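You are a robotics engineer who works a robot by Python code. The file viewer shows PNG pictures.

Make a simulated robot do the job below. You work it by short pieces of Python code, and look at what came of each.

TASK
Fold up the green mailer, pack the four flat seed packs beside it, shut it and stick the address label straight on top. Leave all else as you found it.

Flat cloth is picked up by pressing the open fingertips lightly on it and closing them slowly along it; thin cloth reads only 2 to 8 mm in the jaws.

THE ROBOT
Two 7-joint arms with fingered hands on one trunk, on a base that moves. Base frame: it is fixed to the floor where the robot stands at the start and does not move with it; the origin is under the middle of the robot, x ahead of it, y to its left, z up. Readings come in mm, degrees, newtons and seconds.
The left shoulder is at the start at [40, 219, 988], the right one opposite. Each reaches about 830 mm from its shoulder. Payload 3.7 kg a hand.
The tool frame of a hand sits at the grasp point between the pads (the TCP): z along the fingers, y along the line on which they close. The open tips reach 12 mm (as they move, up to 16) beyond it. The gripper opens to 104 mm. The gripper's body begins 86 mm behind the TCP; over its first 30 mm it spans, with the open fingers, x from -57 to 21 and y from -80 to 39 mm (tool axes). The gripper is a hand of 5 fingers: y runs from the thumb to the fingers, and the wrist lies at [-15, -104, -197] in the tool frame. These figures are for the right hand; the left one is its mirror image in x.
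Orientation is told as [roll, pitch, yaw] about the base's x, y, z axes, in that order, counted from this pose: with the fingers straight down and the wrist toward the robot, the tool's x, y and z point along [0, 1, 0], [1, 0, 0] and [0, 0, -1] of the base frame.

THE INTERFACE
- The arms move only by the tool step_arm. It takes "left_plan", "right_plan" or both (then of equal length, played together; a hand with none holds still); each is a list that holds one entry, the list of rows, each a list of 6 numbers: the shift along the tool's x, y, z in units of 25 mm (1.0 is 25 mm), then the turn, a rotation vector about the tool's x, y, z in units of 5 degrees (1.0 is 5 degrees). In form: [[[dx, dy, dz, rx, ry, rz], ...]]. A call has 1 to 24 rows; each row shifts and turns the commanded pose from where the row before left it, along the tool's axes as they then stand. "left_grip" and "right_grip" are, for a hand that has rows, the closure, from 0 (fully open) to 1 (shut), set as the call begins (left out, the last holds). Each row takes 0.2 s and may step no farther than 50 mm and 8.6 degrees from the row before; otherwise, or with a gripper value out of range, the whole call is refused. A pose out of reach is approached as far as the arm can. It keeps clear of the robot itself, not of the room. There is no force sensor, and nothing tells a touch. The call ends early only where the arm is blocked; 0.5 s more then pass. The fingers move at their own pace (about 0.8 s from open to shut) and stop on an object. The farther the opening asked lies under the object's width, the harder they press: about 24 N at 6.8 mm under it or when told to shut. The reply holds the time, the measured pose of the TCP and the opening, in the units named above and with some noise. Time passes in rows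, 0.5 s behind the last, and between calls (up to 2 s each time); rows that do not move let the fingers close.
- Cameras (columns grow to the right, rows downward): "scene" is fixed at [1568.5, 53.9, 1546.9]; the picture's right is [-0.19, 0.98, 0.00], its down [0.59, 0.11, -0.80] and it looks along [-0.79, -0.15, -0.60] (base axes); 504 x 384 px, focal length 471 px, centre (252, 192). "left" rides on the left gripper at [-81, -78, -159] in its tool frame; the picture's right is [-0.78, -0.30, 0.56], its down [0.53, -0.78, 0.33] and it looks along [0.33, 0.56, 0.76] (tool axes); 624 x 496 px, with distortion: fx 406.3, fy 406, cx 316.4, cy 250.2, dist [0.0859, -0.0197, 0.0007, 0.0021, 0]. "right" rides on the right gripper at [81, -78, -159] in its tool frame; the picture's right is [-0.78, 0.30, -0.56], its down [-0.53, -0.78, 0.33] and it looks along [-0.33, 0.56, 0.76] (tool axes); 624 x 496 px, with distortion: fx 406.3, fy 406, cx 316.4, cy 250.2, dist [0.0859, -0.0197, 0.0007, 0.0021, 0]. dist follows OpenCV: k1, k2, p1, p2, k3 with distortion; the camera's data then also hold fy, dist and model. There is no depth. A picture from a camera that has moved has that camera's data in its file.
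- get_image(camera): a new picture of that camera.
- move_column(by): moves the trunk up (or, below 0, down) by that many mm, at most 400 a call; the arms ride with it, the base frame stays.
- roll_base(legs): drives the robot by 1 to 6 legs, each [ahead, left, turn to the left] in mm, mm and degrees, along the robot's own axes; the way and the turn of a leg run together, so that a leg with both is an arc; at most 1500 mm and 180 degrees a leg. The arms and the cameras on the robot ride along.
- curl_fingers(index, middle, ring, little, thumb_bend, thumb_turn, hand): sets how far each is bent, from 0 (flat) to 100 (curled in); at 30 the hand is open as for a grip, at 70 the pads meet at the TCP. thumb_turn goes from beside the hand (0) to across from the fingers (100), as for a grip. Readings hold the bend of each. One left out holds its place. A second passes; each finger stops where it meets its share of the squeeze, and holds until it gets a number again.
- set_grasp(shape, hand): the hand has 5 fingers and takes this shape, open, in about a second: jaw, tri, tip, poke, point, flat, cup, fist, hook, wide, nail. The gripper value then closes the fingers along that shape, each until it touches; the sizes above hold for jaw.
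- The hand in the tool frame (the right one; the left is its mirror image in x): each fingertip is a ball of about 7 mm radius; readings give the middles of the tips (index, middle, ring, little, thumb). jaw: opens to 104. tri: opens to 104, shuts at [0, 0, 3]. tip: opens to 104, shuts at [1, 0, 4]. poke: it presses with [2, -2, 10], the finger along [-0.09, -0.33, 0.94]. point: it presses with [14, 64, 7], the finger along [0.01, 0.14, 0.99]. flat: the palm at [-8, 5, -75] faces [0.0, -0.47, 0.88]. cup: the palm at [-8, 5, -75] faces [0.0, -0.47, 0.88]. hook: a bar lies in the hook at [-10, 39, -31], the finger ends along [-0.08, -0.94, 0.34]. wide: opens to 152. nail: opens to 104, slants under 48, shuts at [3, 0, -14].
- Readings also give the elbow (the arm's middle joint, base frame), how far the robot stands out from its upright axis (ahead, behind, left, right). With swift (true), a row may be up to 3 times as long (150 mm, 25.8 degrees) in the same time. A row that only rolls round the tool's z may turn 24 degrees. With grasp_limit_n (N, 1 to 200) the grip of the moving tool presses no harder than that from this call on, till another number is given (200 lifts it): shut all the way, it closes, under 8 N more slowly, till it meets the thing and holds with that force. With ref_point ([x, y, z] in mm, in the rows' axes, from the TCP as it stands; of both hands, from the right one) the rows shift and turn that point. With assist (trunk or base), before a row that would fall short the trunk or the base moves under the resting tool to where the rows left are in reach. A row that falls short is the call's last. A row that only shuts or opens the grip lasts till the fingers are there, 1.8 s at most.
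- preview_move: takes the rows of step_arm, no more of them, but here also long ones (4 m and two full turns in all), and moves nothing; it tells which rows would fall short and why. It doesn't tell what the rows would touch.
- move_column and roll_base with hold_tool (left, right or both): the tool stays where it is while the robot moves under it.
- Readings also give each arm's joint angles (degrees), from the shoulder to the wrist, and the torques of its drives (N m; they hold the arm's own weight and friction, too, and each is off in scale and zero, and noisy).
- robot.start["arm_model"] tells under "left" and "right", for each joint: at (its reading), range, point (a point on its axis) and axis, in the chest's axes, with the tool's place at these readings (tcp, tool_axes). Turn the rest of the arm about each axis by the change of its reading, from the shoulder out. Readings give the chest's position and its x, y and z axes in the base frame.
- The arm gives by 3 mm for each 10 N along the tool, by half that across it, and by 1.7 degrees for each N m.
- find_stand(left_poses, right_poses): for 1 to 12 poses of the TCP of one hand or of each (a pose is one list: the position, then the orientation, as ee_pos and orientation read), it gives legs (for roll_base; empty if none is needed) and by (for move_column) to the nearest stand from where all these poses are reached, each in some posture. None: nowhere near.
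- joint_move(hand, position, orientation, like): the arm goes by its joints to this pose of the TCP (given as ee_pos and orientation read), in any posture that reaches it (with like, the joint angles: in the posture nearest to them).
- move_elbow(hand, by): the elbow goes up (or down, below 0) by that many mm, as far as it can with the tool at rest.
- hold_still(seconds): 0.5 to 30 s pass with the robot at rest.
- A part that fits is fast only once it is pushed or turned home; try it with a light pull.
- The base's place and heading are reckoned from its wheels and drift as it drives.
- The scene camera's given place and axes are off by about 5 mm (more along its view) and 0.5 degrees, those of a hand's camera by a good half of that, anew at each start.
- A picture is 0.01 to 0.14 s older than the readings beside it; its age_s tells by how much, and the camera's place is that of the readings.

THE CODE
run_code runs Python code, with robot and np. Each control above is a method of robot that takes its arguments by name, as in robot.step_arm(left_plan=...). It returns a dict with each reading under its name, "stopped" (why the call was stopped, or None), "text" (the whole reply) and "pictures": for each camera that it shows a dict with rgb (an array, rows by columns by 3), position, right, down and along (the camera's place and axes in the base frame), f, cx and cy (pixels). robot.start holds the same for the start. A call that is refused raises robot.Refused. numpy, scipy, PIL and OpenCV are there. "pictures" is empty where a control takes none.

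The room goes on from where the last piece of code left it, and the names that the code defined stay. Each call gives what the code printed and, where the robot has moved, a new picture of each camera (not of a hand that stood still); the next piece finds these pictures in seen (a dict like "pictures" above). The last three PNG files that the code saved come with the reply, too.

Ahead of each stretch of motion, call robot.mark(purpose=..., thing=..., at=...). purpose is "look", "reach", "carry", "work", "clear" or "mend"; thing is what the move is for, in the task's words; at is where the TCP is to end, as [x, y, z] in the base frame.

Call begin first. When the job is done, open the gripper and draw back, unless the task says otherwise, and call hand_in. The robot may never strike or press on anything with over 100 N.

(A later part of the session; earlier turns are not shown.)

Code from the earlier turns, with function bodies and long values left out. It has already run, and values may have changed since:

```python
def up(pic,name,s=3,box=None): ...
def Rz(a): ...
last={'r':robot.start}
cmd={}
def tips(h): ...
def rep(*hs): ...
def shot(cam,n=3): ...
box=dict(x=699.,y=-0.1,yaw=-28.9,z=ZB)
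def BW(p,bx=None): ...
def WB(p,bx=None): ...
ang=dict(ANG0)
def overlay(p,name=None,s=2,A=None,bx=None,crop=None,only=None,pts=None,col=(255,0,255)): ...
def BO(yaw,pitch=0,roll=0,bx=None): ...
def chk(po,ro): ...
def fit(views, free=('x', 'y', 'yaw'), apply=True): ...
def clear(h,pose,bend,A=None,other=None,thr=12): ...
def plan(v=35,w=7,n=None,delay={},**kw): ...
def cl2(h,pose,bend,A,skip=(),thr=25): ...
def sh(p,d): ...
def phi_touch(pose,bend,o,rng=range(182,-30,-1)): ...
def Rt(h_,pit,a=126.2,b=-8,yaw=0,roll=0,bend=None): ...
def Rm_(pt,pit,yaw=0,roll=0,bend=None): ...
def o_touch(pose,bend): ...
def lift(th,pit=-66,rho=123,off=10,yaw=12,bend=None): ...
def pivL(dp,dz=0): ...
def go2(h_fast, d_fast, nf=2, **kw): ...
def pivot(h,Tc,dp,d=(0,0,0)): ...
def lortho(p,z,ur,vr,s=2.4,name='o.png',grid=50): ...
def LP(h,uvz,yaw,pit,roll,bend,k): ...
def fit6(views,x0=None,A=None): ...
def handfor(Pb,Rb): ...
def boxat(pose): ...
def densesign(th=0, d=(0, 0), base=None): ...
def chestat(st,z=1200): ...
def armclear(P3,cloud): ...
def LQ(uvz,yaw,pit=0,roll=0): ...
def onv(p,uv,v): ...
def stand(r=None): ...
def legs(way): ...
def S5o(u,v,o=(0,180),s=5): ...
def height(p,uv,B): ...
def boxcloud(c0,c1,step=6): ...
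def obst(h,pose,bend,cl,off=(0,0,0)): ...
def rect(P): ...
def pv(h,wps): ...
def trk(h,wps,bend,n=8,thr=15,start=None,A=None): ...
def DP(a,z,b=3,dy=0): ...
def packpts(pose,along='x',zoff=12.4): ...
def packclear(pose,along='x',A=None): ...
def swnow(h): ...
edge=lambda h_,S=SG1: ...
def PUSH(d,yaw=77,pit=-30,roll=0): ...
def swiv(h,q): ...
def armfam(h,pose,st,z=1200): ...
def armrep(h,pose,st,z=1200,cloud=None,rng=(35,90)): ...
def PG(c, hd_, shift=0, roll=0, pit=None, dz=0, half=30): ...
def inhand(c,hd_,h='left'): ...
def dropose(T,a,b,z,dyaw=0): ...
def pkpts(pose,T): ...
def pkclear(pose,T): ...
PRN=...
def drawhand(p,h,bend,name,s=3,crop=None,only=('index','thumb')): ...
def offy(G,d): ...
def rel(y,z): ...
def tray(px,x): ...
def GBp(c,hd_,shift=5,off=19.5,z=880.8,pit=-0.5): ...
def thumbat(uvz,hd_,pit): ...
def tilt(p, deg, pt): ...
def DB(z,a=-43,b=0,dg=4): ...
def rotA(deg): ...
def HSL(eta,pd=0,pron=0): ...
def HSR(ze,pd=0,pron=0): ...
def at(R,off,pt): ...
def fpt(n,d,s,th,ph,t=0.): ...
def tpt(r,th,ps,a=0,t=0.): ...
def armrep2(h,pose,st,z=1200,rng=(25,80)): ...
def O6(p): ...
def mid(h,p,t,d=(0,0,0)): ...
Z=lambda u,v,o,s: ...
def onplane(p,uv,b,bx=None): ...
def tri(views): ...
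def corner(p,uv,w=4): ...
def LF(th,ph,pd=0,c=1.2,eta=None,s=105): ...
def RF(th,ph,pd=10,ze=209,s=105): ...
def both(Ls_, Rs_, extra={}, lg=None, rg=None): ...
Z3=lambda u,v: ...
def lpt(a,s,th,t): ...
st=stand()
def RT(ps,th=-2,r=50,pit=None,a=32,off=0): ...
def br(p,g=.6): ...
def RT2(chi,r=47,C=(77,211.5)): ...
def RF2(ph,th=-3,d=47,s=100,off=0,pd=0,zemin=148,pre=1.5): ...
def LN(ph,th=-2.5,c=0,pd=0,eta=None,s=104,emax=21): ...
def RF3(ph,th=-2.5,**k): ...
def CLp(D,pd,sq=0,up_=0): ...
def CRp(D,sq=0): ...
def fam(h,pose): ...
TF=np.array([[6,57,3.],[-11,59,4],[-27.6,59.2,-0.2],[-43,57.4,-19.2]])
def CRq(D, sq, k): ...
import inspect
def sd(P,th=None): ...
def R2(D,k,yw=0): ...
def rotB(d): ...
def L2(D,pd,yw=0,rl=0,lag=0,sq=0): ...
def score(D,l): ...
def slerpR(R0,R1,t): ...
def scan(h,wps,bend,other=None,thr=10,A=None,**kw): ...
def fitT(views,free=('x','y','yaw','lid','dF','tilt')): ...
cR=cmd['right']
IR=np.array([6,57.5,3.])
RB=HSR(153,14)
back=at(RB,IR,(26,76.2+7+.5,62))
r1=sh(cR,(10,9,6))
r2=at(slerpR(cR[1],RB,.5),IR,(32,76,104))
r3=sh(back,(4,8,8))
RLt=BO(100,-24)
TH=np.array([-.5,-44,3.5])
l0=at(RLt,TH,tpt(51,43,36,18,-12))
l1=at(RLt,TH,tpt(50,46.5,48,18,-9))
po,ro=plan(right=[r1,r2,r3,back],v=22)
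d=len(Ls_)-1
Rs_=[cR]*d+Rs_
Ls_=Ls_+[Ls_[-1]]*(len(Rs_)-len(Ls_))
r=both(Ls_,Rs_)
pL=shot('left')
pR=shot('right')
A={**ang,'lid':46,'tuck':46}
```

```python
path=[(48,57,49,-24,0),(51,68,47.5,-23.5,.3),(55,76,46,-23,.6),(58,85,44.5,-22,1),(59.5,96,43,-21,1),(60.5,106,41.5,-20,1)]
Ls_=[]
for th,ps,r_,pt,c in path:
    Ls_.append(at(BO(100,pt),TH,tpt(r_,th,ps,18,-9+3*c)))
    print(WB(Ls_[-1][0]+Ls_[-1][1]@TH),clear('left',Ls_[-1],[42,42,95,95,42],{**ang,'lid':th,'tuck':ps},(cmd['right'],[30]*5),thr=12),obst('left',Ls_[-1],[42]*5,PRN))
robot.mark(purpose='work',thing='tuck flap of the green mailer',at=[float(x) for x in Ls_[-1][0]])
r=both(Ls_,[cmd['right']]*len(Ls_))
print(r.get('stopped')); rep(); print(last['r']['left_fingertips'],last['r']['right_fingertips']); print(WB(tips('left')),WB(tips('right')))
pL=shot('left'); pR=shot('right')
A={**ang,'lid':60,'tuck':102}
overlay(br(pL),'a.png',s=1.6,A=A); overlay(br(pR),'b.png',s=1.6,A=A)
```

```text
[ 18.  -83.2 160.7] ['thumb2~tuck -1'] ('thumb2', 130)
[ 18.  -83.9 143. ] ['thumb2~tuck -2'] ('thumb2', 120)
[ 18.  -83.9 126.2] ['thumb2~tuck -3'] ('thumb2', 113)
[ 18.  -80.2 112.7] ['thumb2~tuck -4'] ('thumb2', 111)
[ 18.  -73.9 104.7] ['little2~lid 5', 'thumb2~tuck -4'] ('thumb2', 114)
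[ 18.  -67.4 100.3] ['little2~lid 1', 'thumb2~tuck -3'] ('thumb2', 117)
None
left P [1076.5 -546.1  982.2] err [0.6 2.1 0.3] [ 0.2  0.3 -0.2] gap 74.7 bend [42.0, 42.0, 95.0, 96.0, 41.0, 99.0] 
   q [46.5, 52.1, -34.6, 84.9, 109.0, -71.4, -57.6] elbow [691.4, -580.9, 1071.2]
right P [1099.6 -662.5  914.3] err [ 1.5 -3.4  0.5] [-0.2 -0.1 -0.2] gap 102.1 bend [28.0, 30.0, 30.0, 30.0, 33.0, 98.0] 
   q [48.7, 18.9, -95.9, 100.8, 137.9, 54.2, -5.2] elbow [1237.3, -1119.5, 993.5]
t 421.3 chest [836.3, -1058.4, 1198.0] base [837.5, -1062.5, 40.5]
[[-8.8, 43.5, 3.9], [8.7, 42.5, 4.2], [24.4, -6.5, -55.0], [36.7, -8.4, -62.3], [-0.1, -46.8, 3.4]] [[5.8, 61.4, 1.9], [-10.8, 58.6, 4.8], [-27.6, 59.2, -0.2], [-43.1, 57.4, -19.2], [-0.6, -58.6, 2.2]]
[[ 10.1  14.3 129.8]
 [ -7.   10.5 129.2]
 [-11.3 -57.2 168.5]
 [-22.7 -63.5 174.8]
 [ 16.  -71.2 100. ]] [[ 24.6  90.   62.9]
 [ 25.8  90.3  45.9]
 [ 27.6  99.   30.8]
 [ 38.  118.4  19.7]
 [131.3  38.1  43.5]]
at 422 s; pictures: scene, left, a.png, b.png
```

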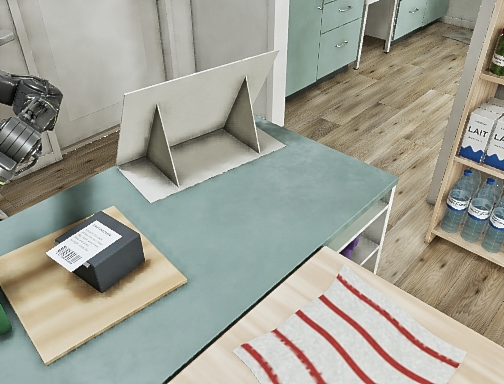

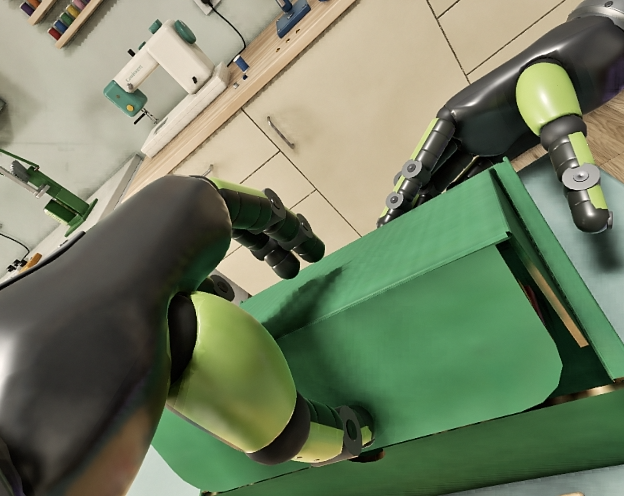

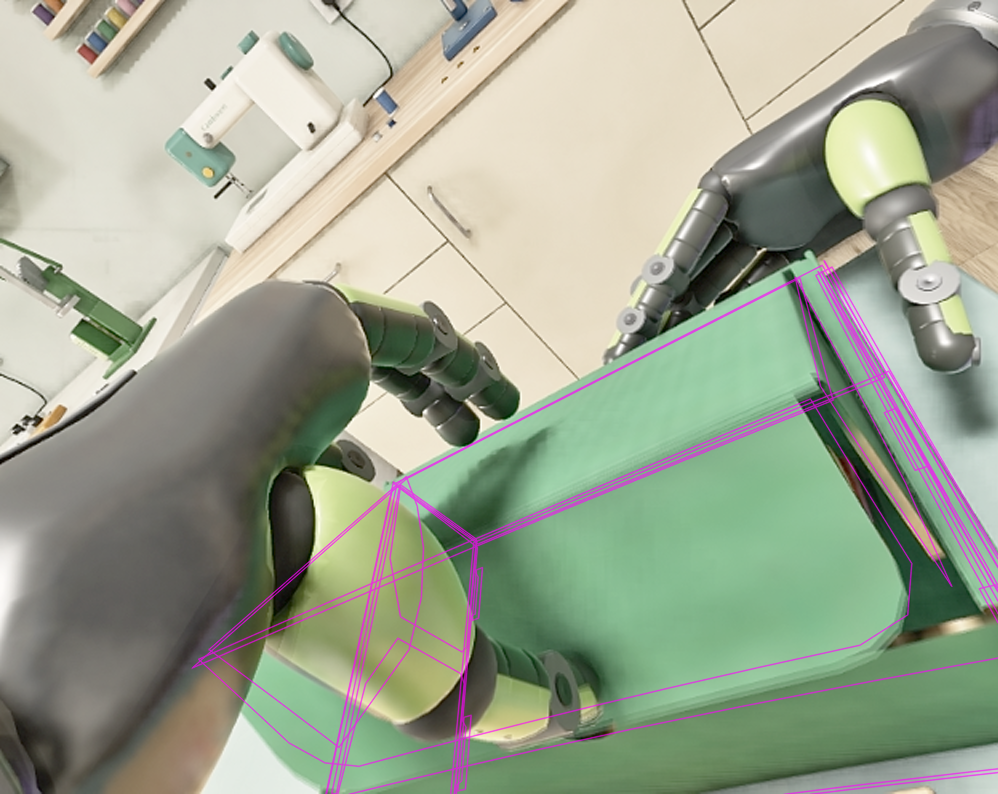

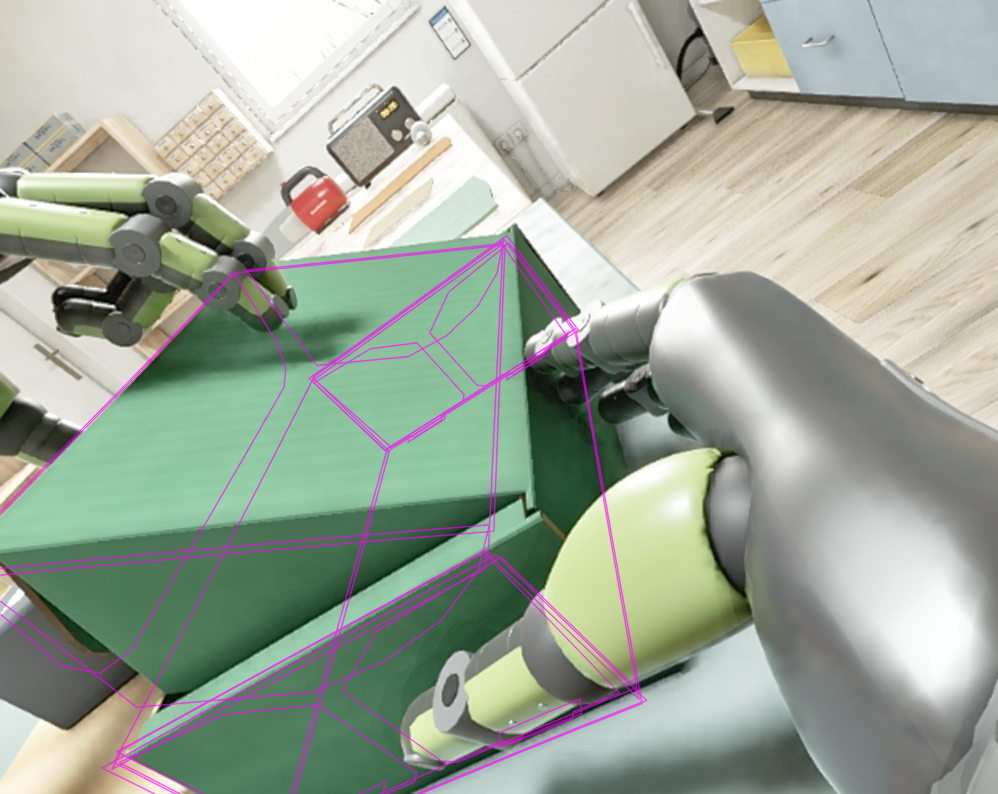

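```python
up(br(pL,.7),'a.png',3.5,(330,140,624,496)); up(br(pR,.6),'b.png',3,(0,270,400,496)); up(br(pL,.7),'c.png',4,(130,380,420,496))
```

```text
at 422 s; pictures: a.png, b.png, c.png
```

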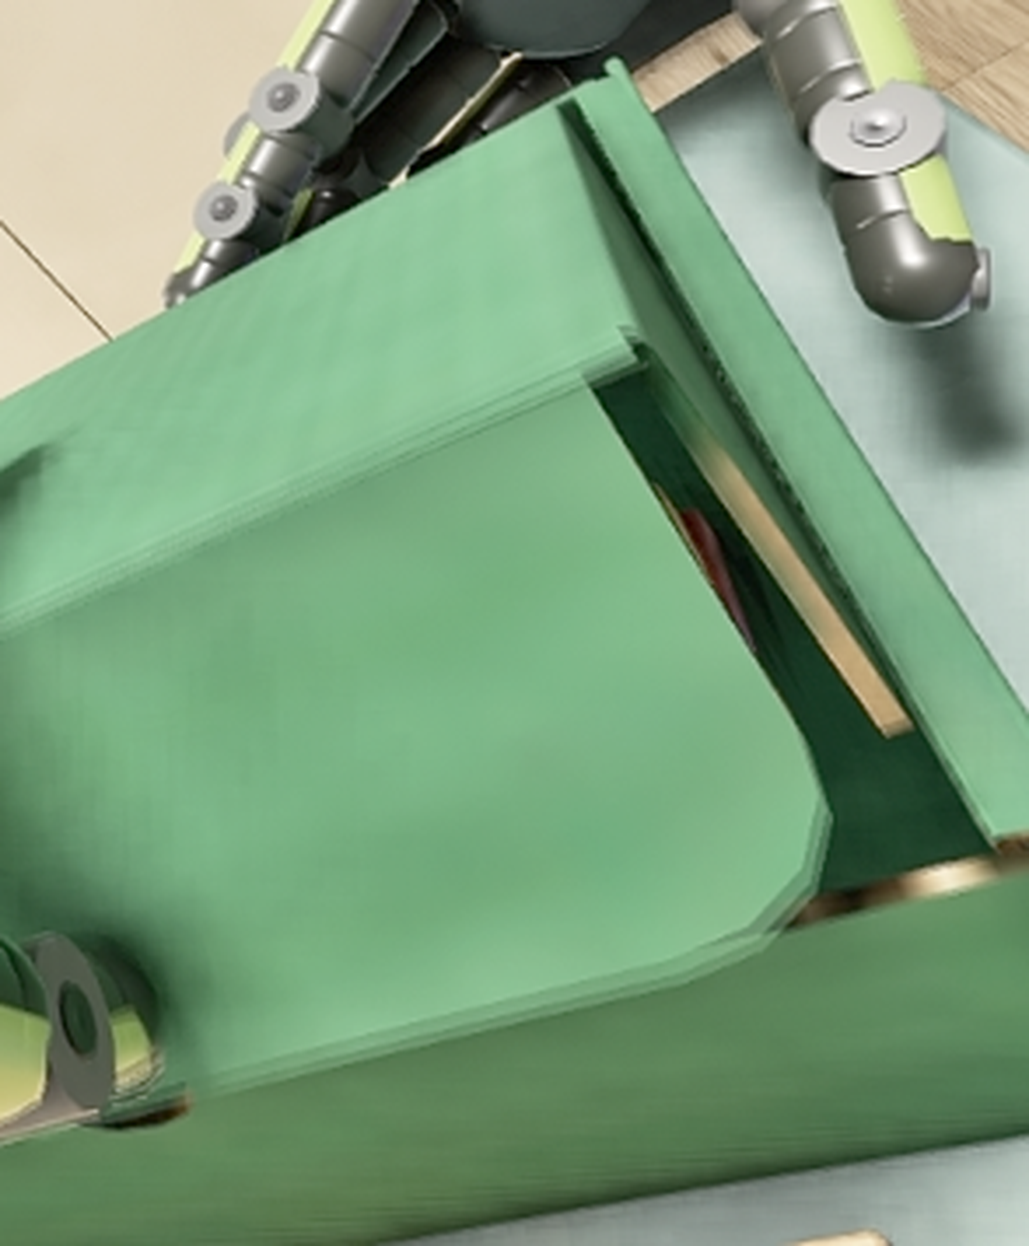

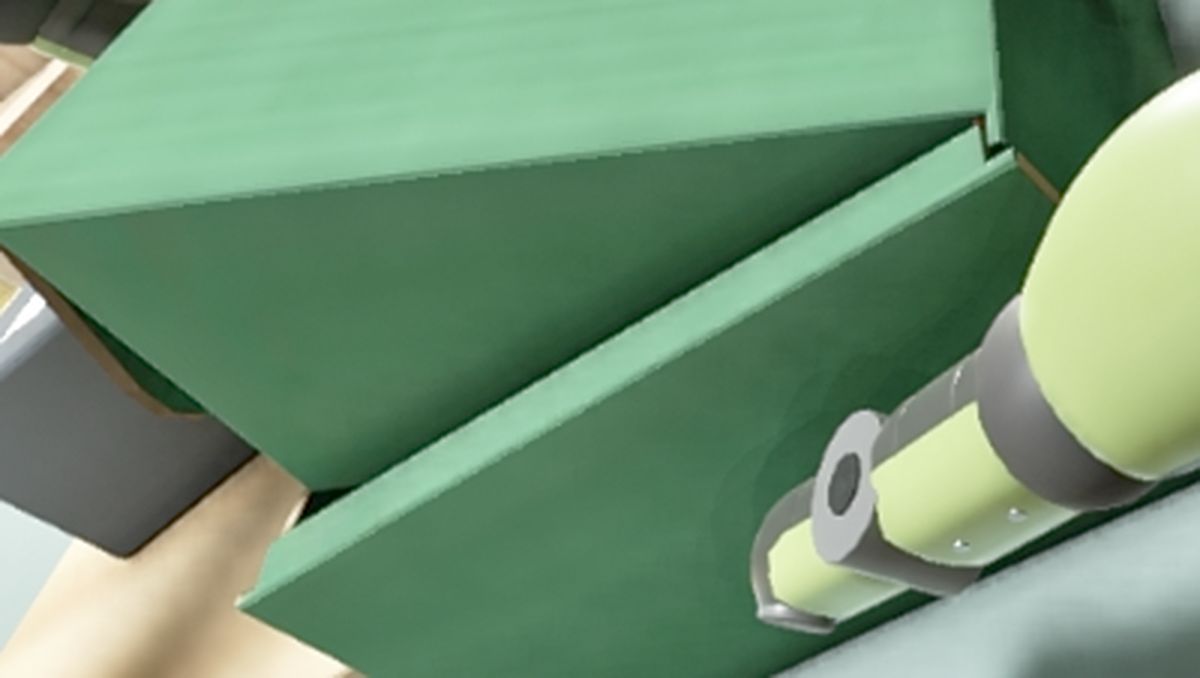

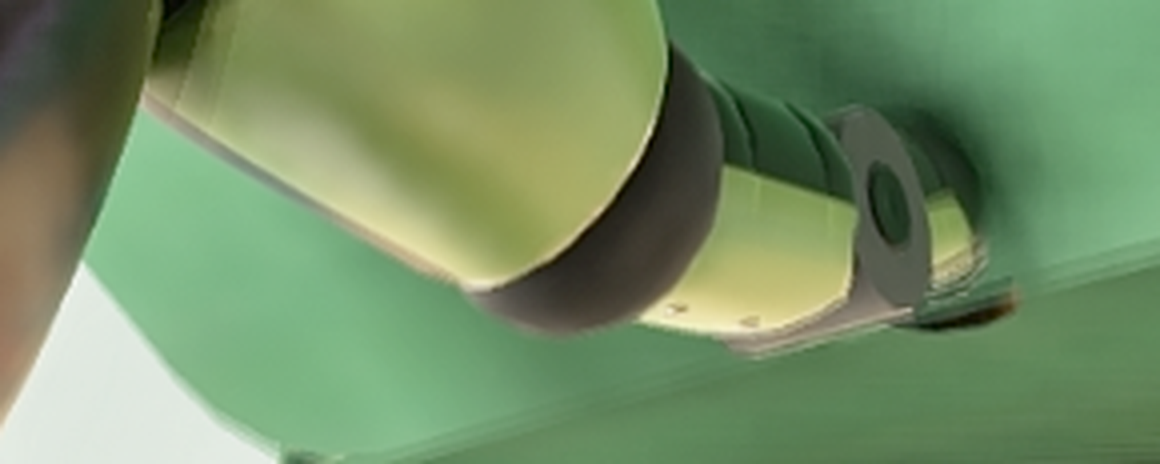

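```python
vR=[('o',184.3,74.5,(338,320)),('o',184.3,-74.5,(80,470.7)),('lid',104.3,143,(328,308)),('d',163,259,(103,433)),('o',-184.3,74.5,(321,141))]
vL=[('lid',104.3,287,(512.6,241)),('lid',104.3,143,(490,170)),('o',184.3,74.5,(507,157.7)),('d',163,259,(587,349)),('o',-184.3,74.5,(241,303)),('o',-184.3,-74.5,(201,493))]
b1,A1=fit([(pR,vR),(pL,vL)],('x','y','yaw','lid'),apply=False); print(WB([b1['x'],b1['y'],b1['z']]))
d1=fitT([(pR,vR),(pL,vL)],('x','y','yaw','lid','tilt'))
pL=shot('left',1); pR=shot('right',1)
for i,ps in enumerate((90,96)): overlay(br(pL),'ab'[i]+'.png',s=2.5,A={**A1,'tuck':ps},bx=b1,crop=(130,140,624,496),only=['tuck','lid','F','oF','dF'])
overlay(br(pR),'c.png',s=2.5,A={**A1,'tuck':93},bx=b1,crop=(0,130,450,496),only=['tuck','lid','F','oF','dF'])
```

```text
res [-6.3  7.4 -2.6  1.2  0.3  1.7  5.5  2.3 -0.4  0.2 -1.3  0.4 -4.  -3.6 -3.9 -1.4 -5.4 -6.5  0.4 -3.9 -0.2  2.7]
{'x': 1111.4, 'y': -561.6, 'yaw': -130.2, 'lid': 62.3} local [ 633.2 -291.7] -101.4
[-3.   7.6  0. ]
res [-6.4  7.7 -2.6  1.   0.2  1.9  5.2  2.  -0.1  0.  -1.9  0.  -3.9 -3.6 -3.7 -1.4 -5.8 -6.5  0.5 -4.2 -0.2  2.2]
{'x': 1111.5, 'y': -561.7, 'yaw': -130.3, 'lid': 62.2, 'tilt': 0.0} shift [-3.   7.7  0. ]
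at 422 s; pictures: a.png, b.png, c.png
```

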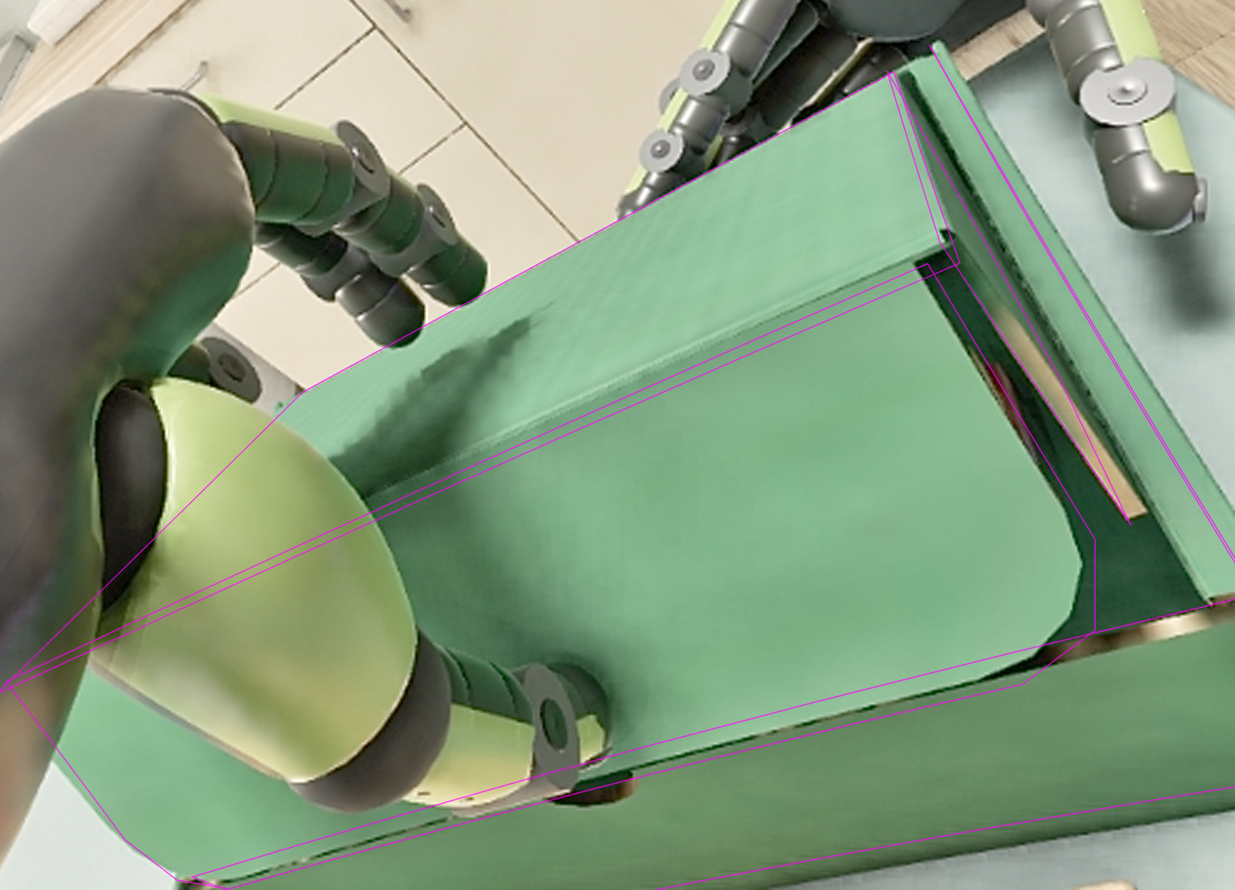

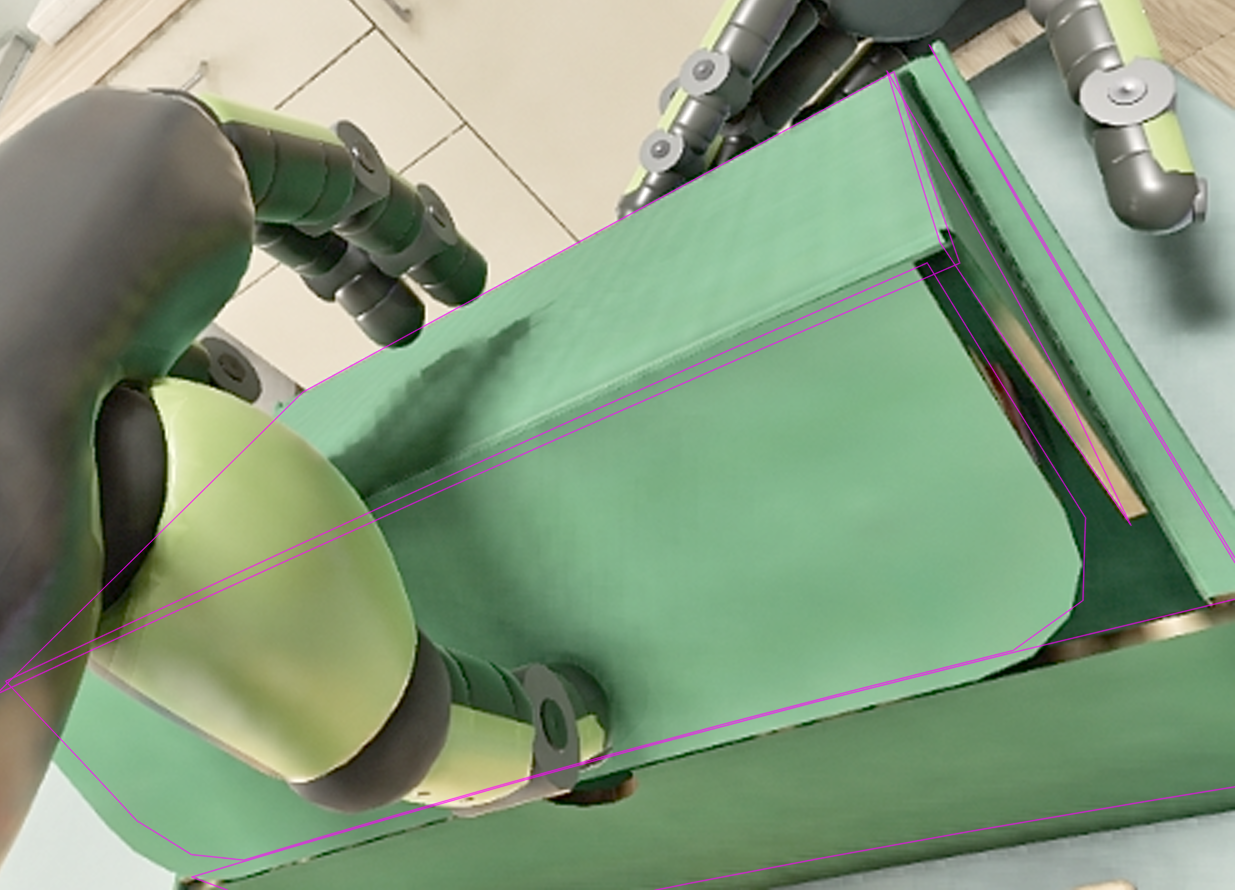

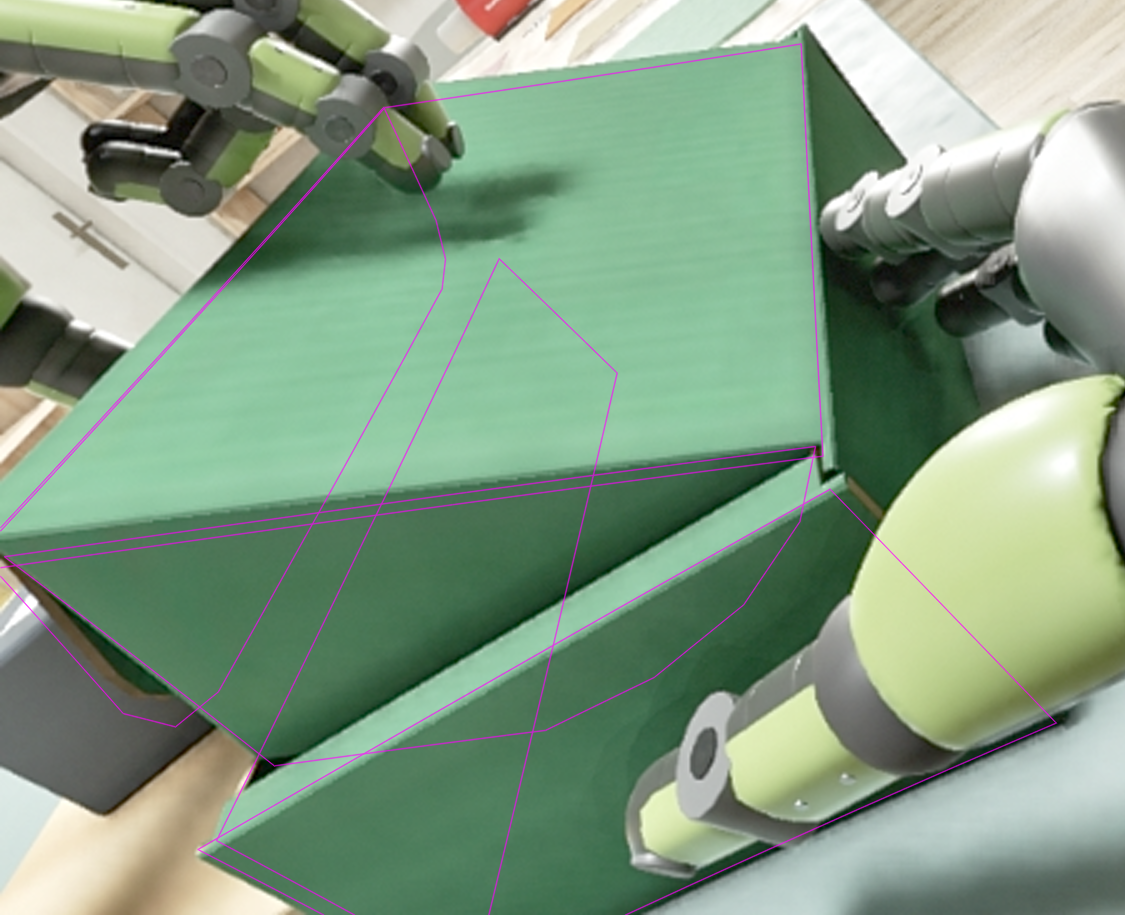

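```python
defl=tips('left')[4]-(cmd['left'][0]+cmd['left'][1]@TH)
R0=cmd['left'][1]
box.update(b1); ang.update(A1); ang['tuck']=95; ang['lid']=61.7
HP=BW([0,74.7,68.3]); aax=Rz(box['yaw'])@np.array([1.,0,0]); bax=Rz(box['yaw'])@np.array([0,1.,0])
print(WB(tips('left')[4]),defl)
path=[(62,102,44.5,2),(62.3,109,43.7,4),(64,110,43.5,6),(66.3,109,43.5,8),(68.3,107.5,43.5,9)]
Ls_=[]
for th,ps,r_,dp in path:
    R=rotA(-dp)@R0; p=at(R,TH,tpt(r_,th,ps,19,-9)); p=(p[0]-defl,R); Ls_.append(p)
    print(tpt(r_,th,ps,19,-9),'edge',tpt(62.5,th,ps,19,-1.4),sd(p[0]+defl+np.array([[-8.8,43.5,3.9]])@R.T,th),clear('left',p,[42,42,95,95,42],{**ang,'lid':th,'tuck':ps},(cmd['right'],[30]*5),thr=6))
```

```text
[ 17.  -79.2 100. ] [-1.5  4.  -0.3]
[ 19.  -74.6  95.6] edge [ 19.  -72.2  76.2] [[ 15.   83.3 -16.8]] ['little2~lid 0', 'thumb2~tuck -4']
[ 19.  -69.5  93.4] edge [ 19.  -64.8  73.7] [[ 15.   75.5 -15.5]] ['little3~lid 2', 'thumb2~tuck -4']
[ 19.  -69.4  89.1] edge [ 19.  -63.9  69.4] [[ 15.   71.1 -11.6]] ['little2~lid 2', 'thumb2~tuck -4']
[ 19.  -70.9  83.6] edge [ 19.  -64.9  64. ] [[15.  67.8 -6.3]] ['middle3~lid -2', 'thumb2~tuck -4']
[ 19.  -72.5  78.8] edge [ 19.  -66.3  59.3] [[15.  66.5 -2.4]] ['thumb2~F 3', 'middle3~lid -6', 'thumb2~tuck -4']
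at 422 s; pictures: none, as the robot has not moved
```

```python
path=[(62,102,44.5,2),(62.3,109,43.7,4),(64,110,43.5,6),(66.3,109,43.5,7.3),(68.3,107.5,43.5,7.8)]
Ls_=[]
for th,ps,r_,dp in path:
    R=rotA(-dp)@R0; p=at(R,TH,tpt(r_,th,ps,18,-9)); Ls_.append((p[0]-defl,R))
robot.mark(purpose='work',thing='tuck flap of the green mailer',at=[float(x) for x in Ls_[-1][0]])
r=both(Ls_,[cmd['right']]*len(Ls_))
print(r.get('stopped')); rep(); print(last['r']['left_fingertips'],last['r']['right_fingertips']); print(WB(tips('left')),WB(tips('right')))
pL=shot('left',1); pR=shot('right',1)
A={**ang,'lid':68,'tuck':107}
overlay(br(pL),'a.png',s=2.5,A=A,crop=(130,140,624,496),only=['tuck','lid','F','oF','dF']); overlay(br(pR),'b.png',s=2.5,A=A,crop=(0,130,450,496),only=['tuck','lid','F','oF','dF'])
```

```text
None
left P [1083.  -554.4  958.7] err [1.  0.3 3.5] [ 0.2 -0.5 -0.1] gap 74.6 bend [42.0, 41.0, 95.0, 96.0, 41.0, 99.0] 
   q [48.2, 50.7, -38.9, 87.1, 101.1, -70.6, -53.4] elbow [696.1, -579.7, 1071.7]
right P [1099.7 -661.   913.5] err [ 1.6 -1.9 -0.3] [-0.1 -0.2 -0.3] gap 98.6 bend [31.0, 30.0, 30.0, 30.0, 33.0, 97.0] 
   q [48.6, 18.9, -95.8, 100.7, 137.9, 54.4, -5.3] elbow [1237.3, -1119.5, 993.5]
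t 423.4 chest [835.8, -1061.2, 1197.6] base [837.5, -1062.5, 40.5]
[[-8.9, 44.1, 3.4], [9.5, 46.3, 2.8], [24.4, -6.5, -55.0], [36.7, -8.4, -62.3], [0.2, -45.4, 3.3]] [[6.3, 57.6, 3.8], [-10.8, 58.6, 4.8], [-27.6, 59.2, -0.2], [-43.1, 57.4, -19.2], [-0.6, -58.6, 2.2]]
[[ 15.4  18.3 101.5]
 [ -3.1  17.6 103. ]
 [ -7.2 -47.9 148.3]
 [-18.7 -53.  155.3]
 [ 18.6 -69.6  82.3]] [[ 31.   77.4  61.9]
 [ 29.8  81.2  45.2]
 [ 31.8  89.8  30.1]
 [ 42.6 108.9  19. ]
 [133.7  26.1  42.6]]
at 423 s; pictures: scene, left, a.png, b.png
```

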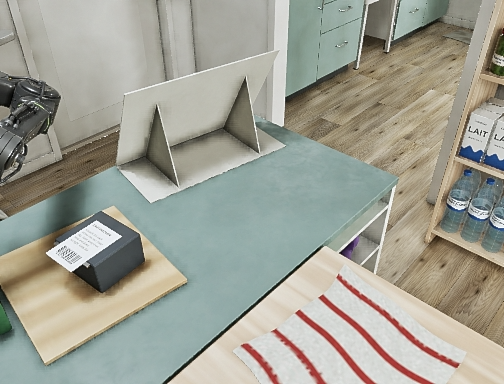

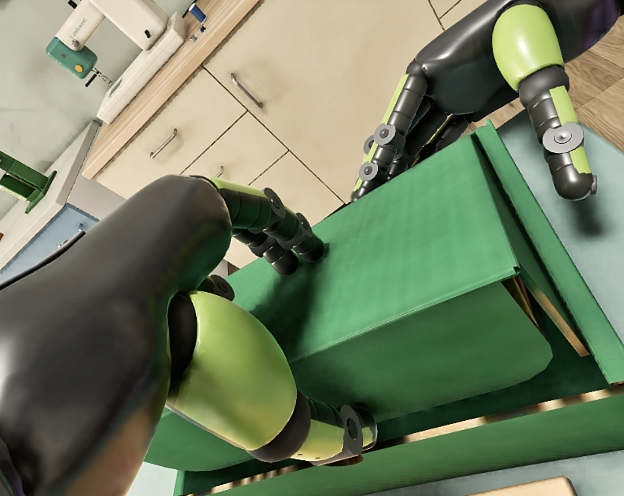

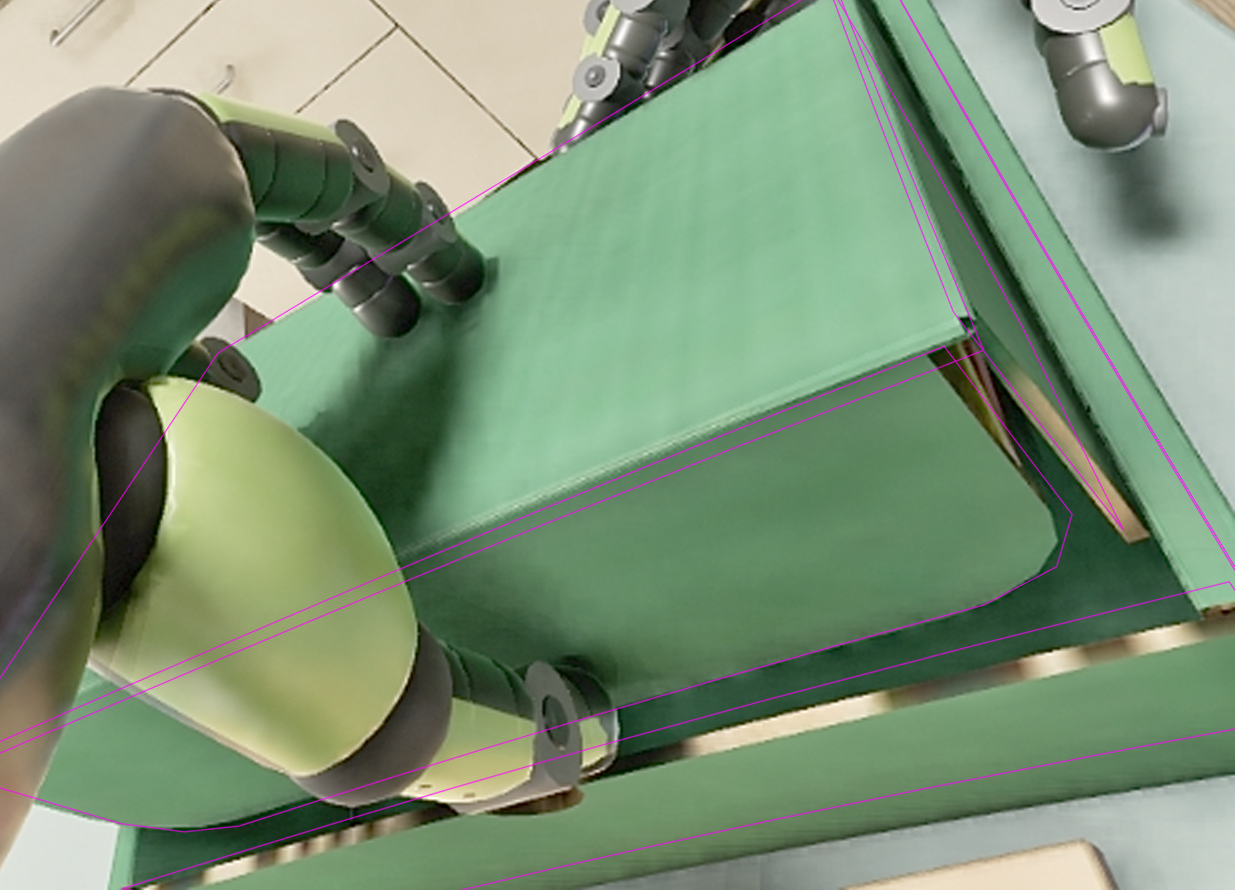

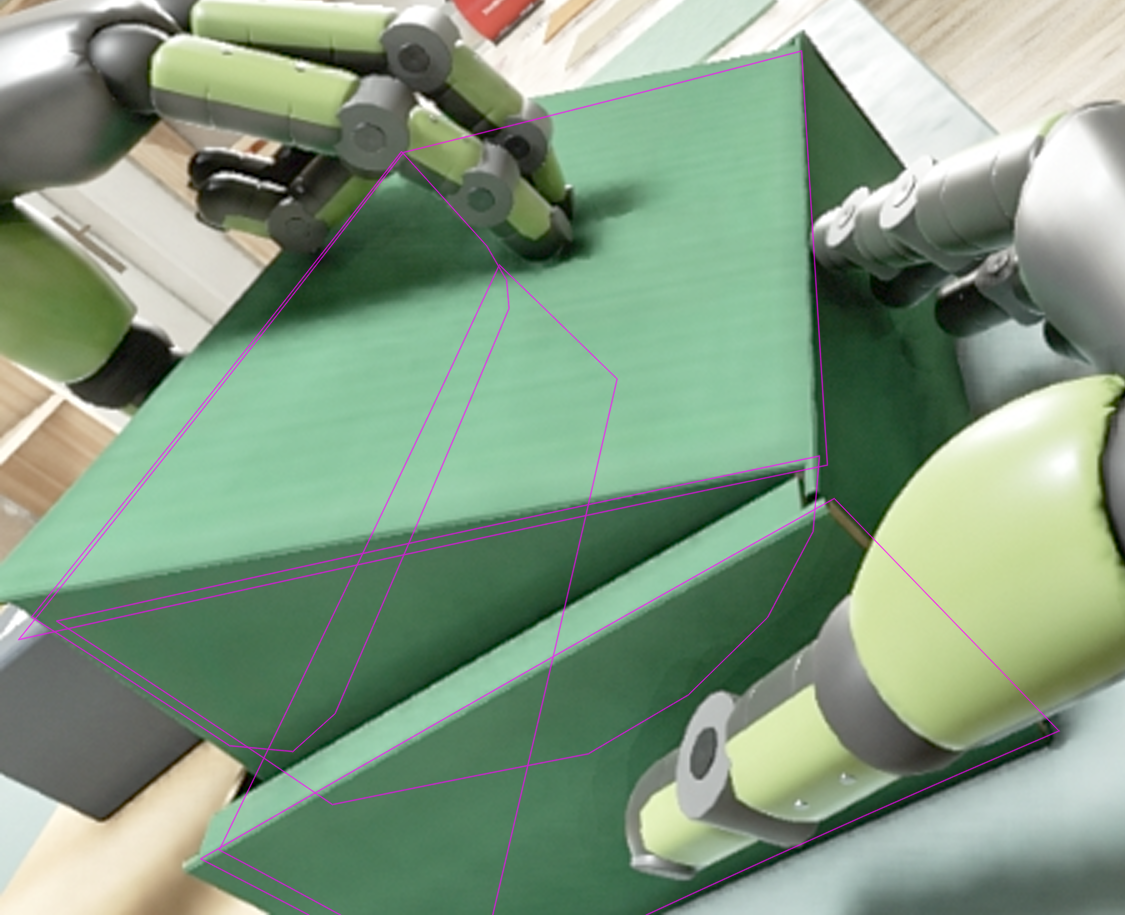

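```python
f=lambda x,y,ox,oy:(x/2.5+ox-.3,y/2.5+oy-.3)
vL=[('lid',104.3,287,f(972,326,130,140)),('lid',104.3,143,(471,134)),('o',184.3,74.5,(488,120)),('d',163,259,f(1138,540,130,140)),('r',190,-70.5,f(1200,612,130,140)),('o',-184.3,-74.5,f(110,885,130,140))]
vR=[('o',184.3,74.5,f(826,500,0,130)),('o',184.3,-74.5,f(186,866,0,130)),('lid',104.3,143,f(805,463,0,130)),('lid',104.3,287,f(2,600,0,130)),('o',-184.3,74.5,f(800,35,0,130))]
b1,A1=fit([(pR,vR),(pL,vL)],('x','y','yaw','lid'),apply=False); print(WB([b1['x'],b1['y'],b1['z']]))
bL,AL=fit([(pL,vL)],('x','y','yaw','lid'),apply=False); print(WB([bL['x'],bL['y'],bL['z']]))
print(WB(tips('left'),bL))
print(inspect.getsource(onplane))
for i,ps in enumerate((110,116)): overlay(br(pL),'ab'[i]+'.png',s=2.5,A={**AL,'tuck':ps},bx=bL,crop=(130,140,624,496),only=['tuck','lid','F','oF','dF'])
print([WB(onplane(pL,u,BW([0,-73.5,0],bL),Rz(bL['yaw'])@[0,1.,0]),bL) for u in [f(690,752,130,140),f(578,795,130,140),f(900,695,130,140),f(380,828,130,140)]])
```

```text
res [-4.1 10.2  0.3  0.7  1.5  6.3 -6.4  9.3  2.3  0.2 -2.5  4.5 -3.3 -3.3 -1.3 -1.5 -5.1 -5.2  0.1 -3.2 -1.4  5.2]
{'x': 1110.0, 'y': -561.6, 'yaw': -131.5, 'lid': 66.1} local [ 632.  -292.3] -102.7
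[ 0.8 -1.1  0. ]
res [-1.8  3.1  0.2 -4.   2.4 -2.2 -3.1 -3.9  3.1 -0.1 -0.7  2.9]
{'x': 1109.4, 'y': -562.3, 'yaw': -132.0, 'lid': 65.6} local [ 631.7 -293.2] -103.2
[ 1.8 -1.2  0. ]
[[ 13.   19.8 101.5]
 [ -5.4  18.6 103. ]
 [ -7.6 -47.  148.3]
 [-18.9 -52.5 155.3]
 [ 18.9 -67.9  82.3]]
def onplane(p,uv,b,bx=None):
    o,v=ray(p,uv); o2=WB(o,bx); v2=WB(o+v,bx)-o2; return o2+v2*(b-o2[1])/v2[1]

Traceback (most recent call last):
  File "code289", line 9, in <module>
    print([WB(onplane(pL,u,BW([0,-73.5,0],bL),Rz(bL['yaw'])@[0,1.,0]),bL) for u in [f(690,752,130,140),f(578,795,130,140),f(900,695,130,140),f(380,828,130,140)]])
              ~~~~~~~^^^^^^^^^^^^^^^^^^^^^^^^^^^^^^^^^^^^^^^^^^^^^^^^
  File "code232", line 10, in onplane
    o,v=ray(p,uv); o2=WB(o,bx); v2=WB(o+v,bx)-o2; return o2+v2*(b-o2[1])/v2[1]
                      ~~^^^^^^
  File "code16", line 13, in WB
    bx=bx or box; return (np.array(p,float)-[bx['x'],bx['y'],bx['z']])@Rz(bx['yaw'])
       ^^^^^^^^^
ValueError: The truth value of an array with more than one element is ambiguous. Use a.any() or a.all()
at 423 s; pictures: a.png, b.png
```

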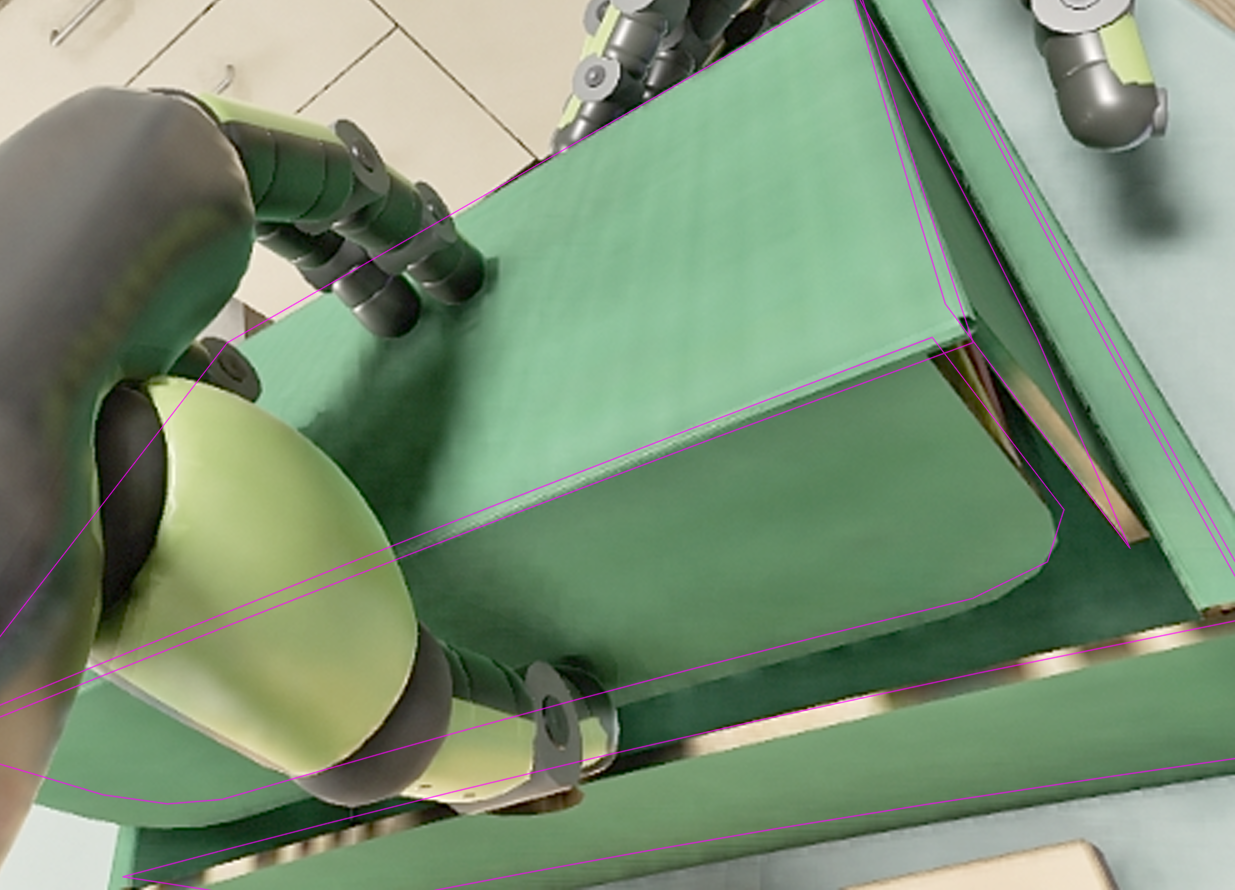

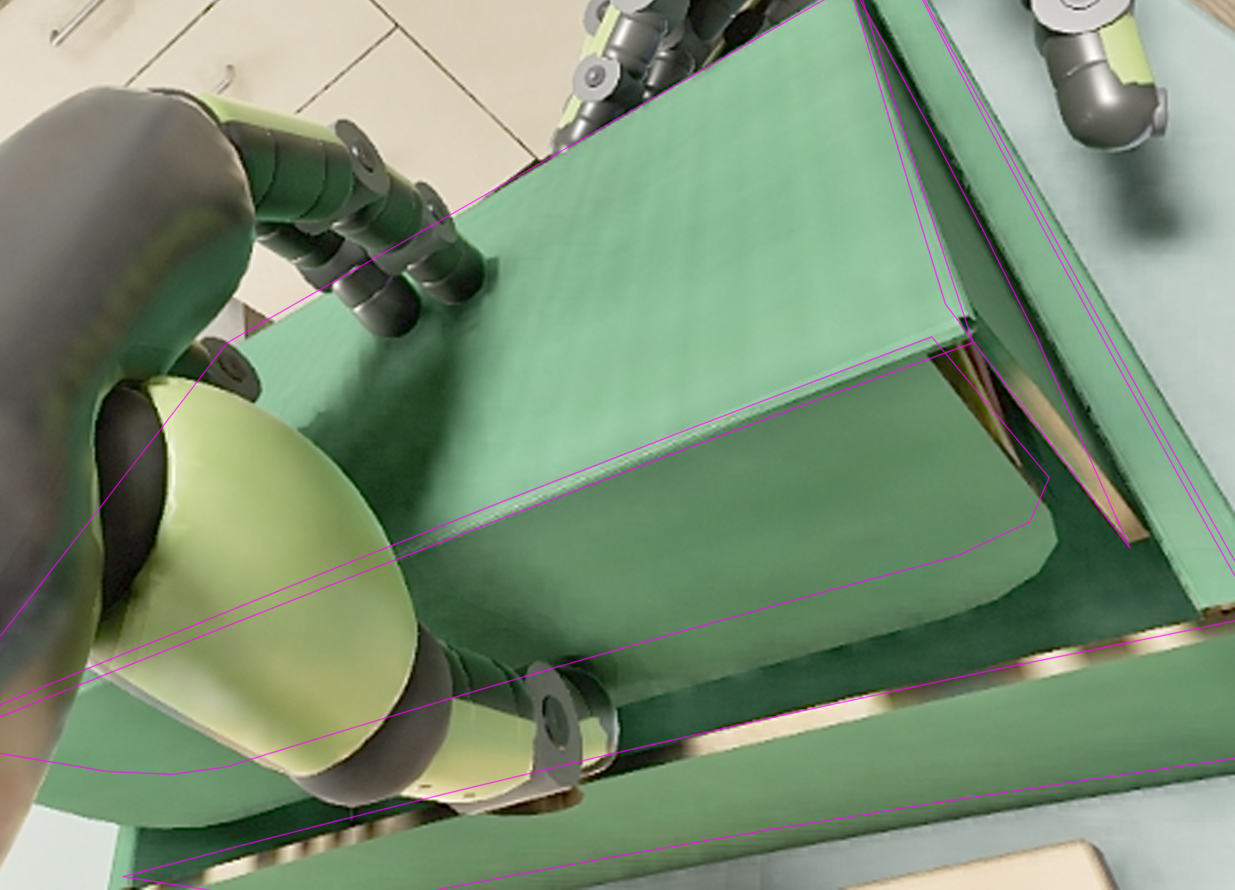

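```python
box.update(bL); ang.update(AL); ang['tuck']=111
HP=BW([0,74.7,68.3]); aax=Rz(box['yaw'])@np.array([1.,0,0]); bax=Rz(box['yaw'])@np.array([0,1.,0])
c0=cmd['left']; Ls_=[sh(c0,(0,-.7,-3)),sh(c0,(0,-1.5,-6.3))]
robot.mark(purpose='work',thing='tuck flap of the green mailer',at=[float(x) for x in Ls_[-1][0]])
r=both(Ls_,[cmd['right']]*2); print(WB(tips('left')))
pL=shot('left',1)
overlay(br(pL),'a.png',s=2.5,A={**ang,'lid':68,'tuck':108},crop=(130,140,624,496),only=['tuck','lid','F','oF','dF']); rep('left')
```

```text
[[ 12.5  16.6  95.5]
 [ -5.7  15.6  97.4]
 [ -8.4 -51.6 147.3]
 [-19.  -54.7 154. ]
 [ 18.4 -70.   75.8]]
left P [1081.6 -552.5  952.8] err [0.7 1.2 3.9] [-0.4 -1.1 -0.1] gap 76.3 bend [42.0, 41.0, 99.0, 100.0, 40.0, 99.0] 
   q [47.2, 50.7, -38.5, 86.6, 101.8, -70.0, -54.8] elbow [697.4, -580.7, 1067.3]
t 424.3 chest [835.5, -1061.5, 1197.6] base [837.5, -1062.5, 40.5]
at 424 s; pictures: scene, right, left, a.png
```

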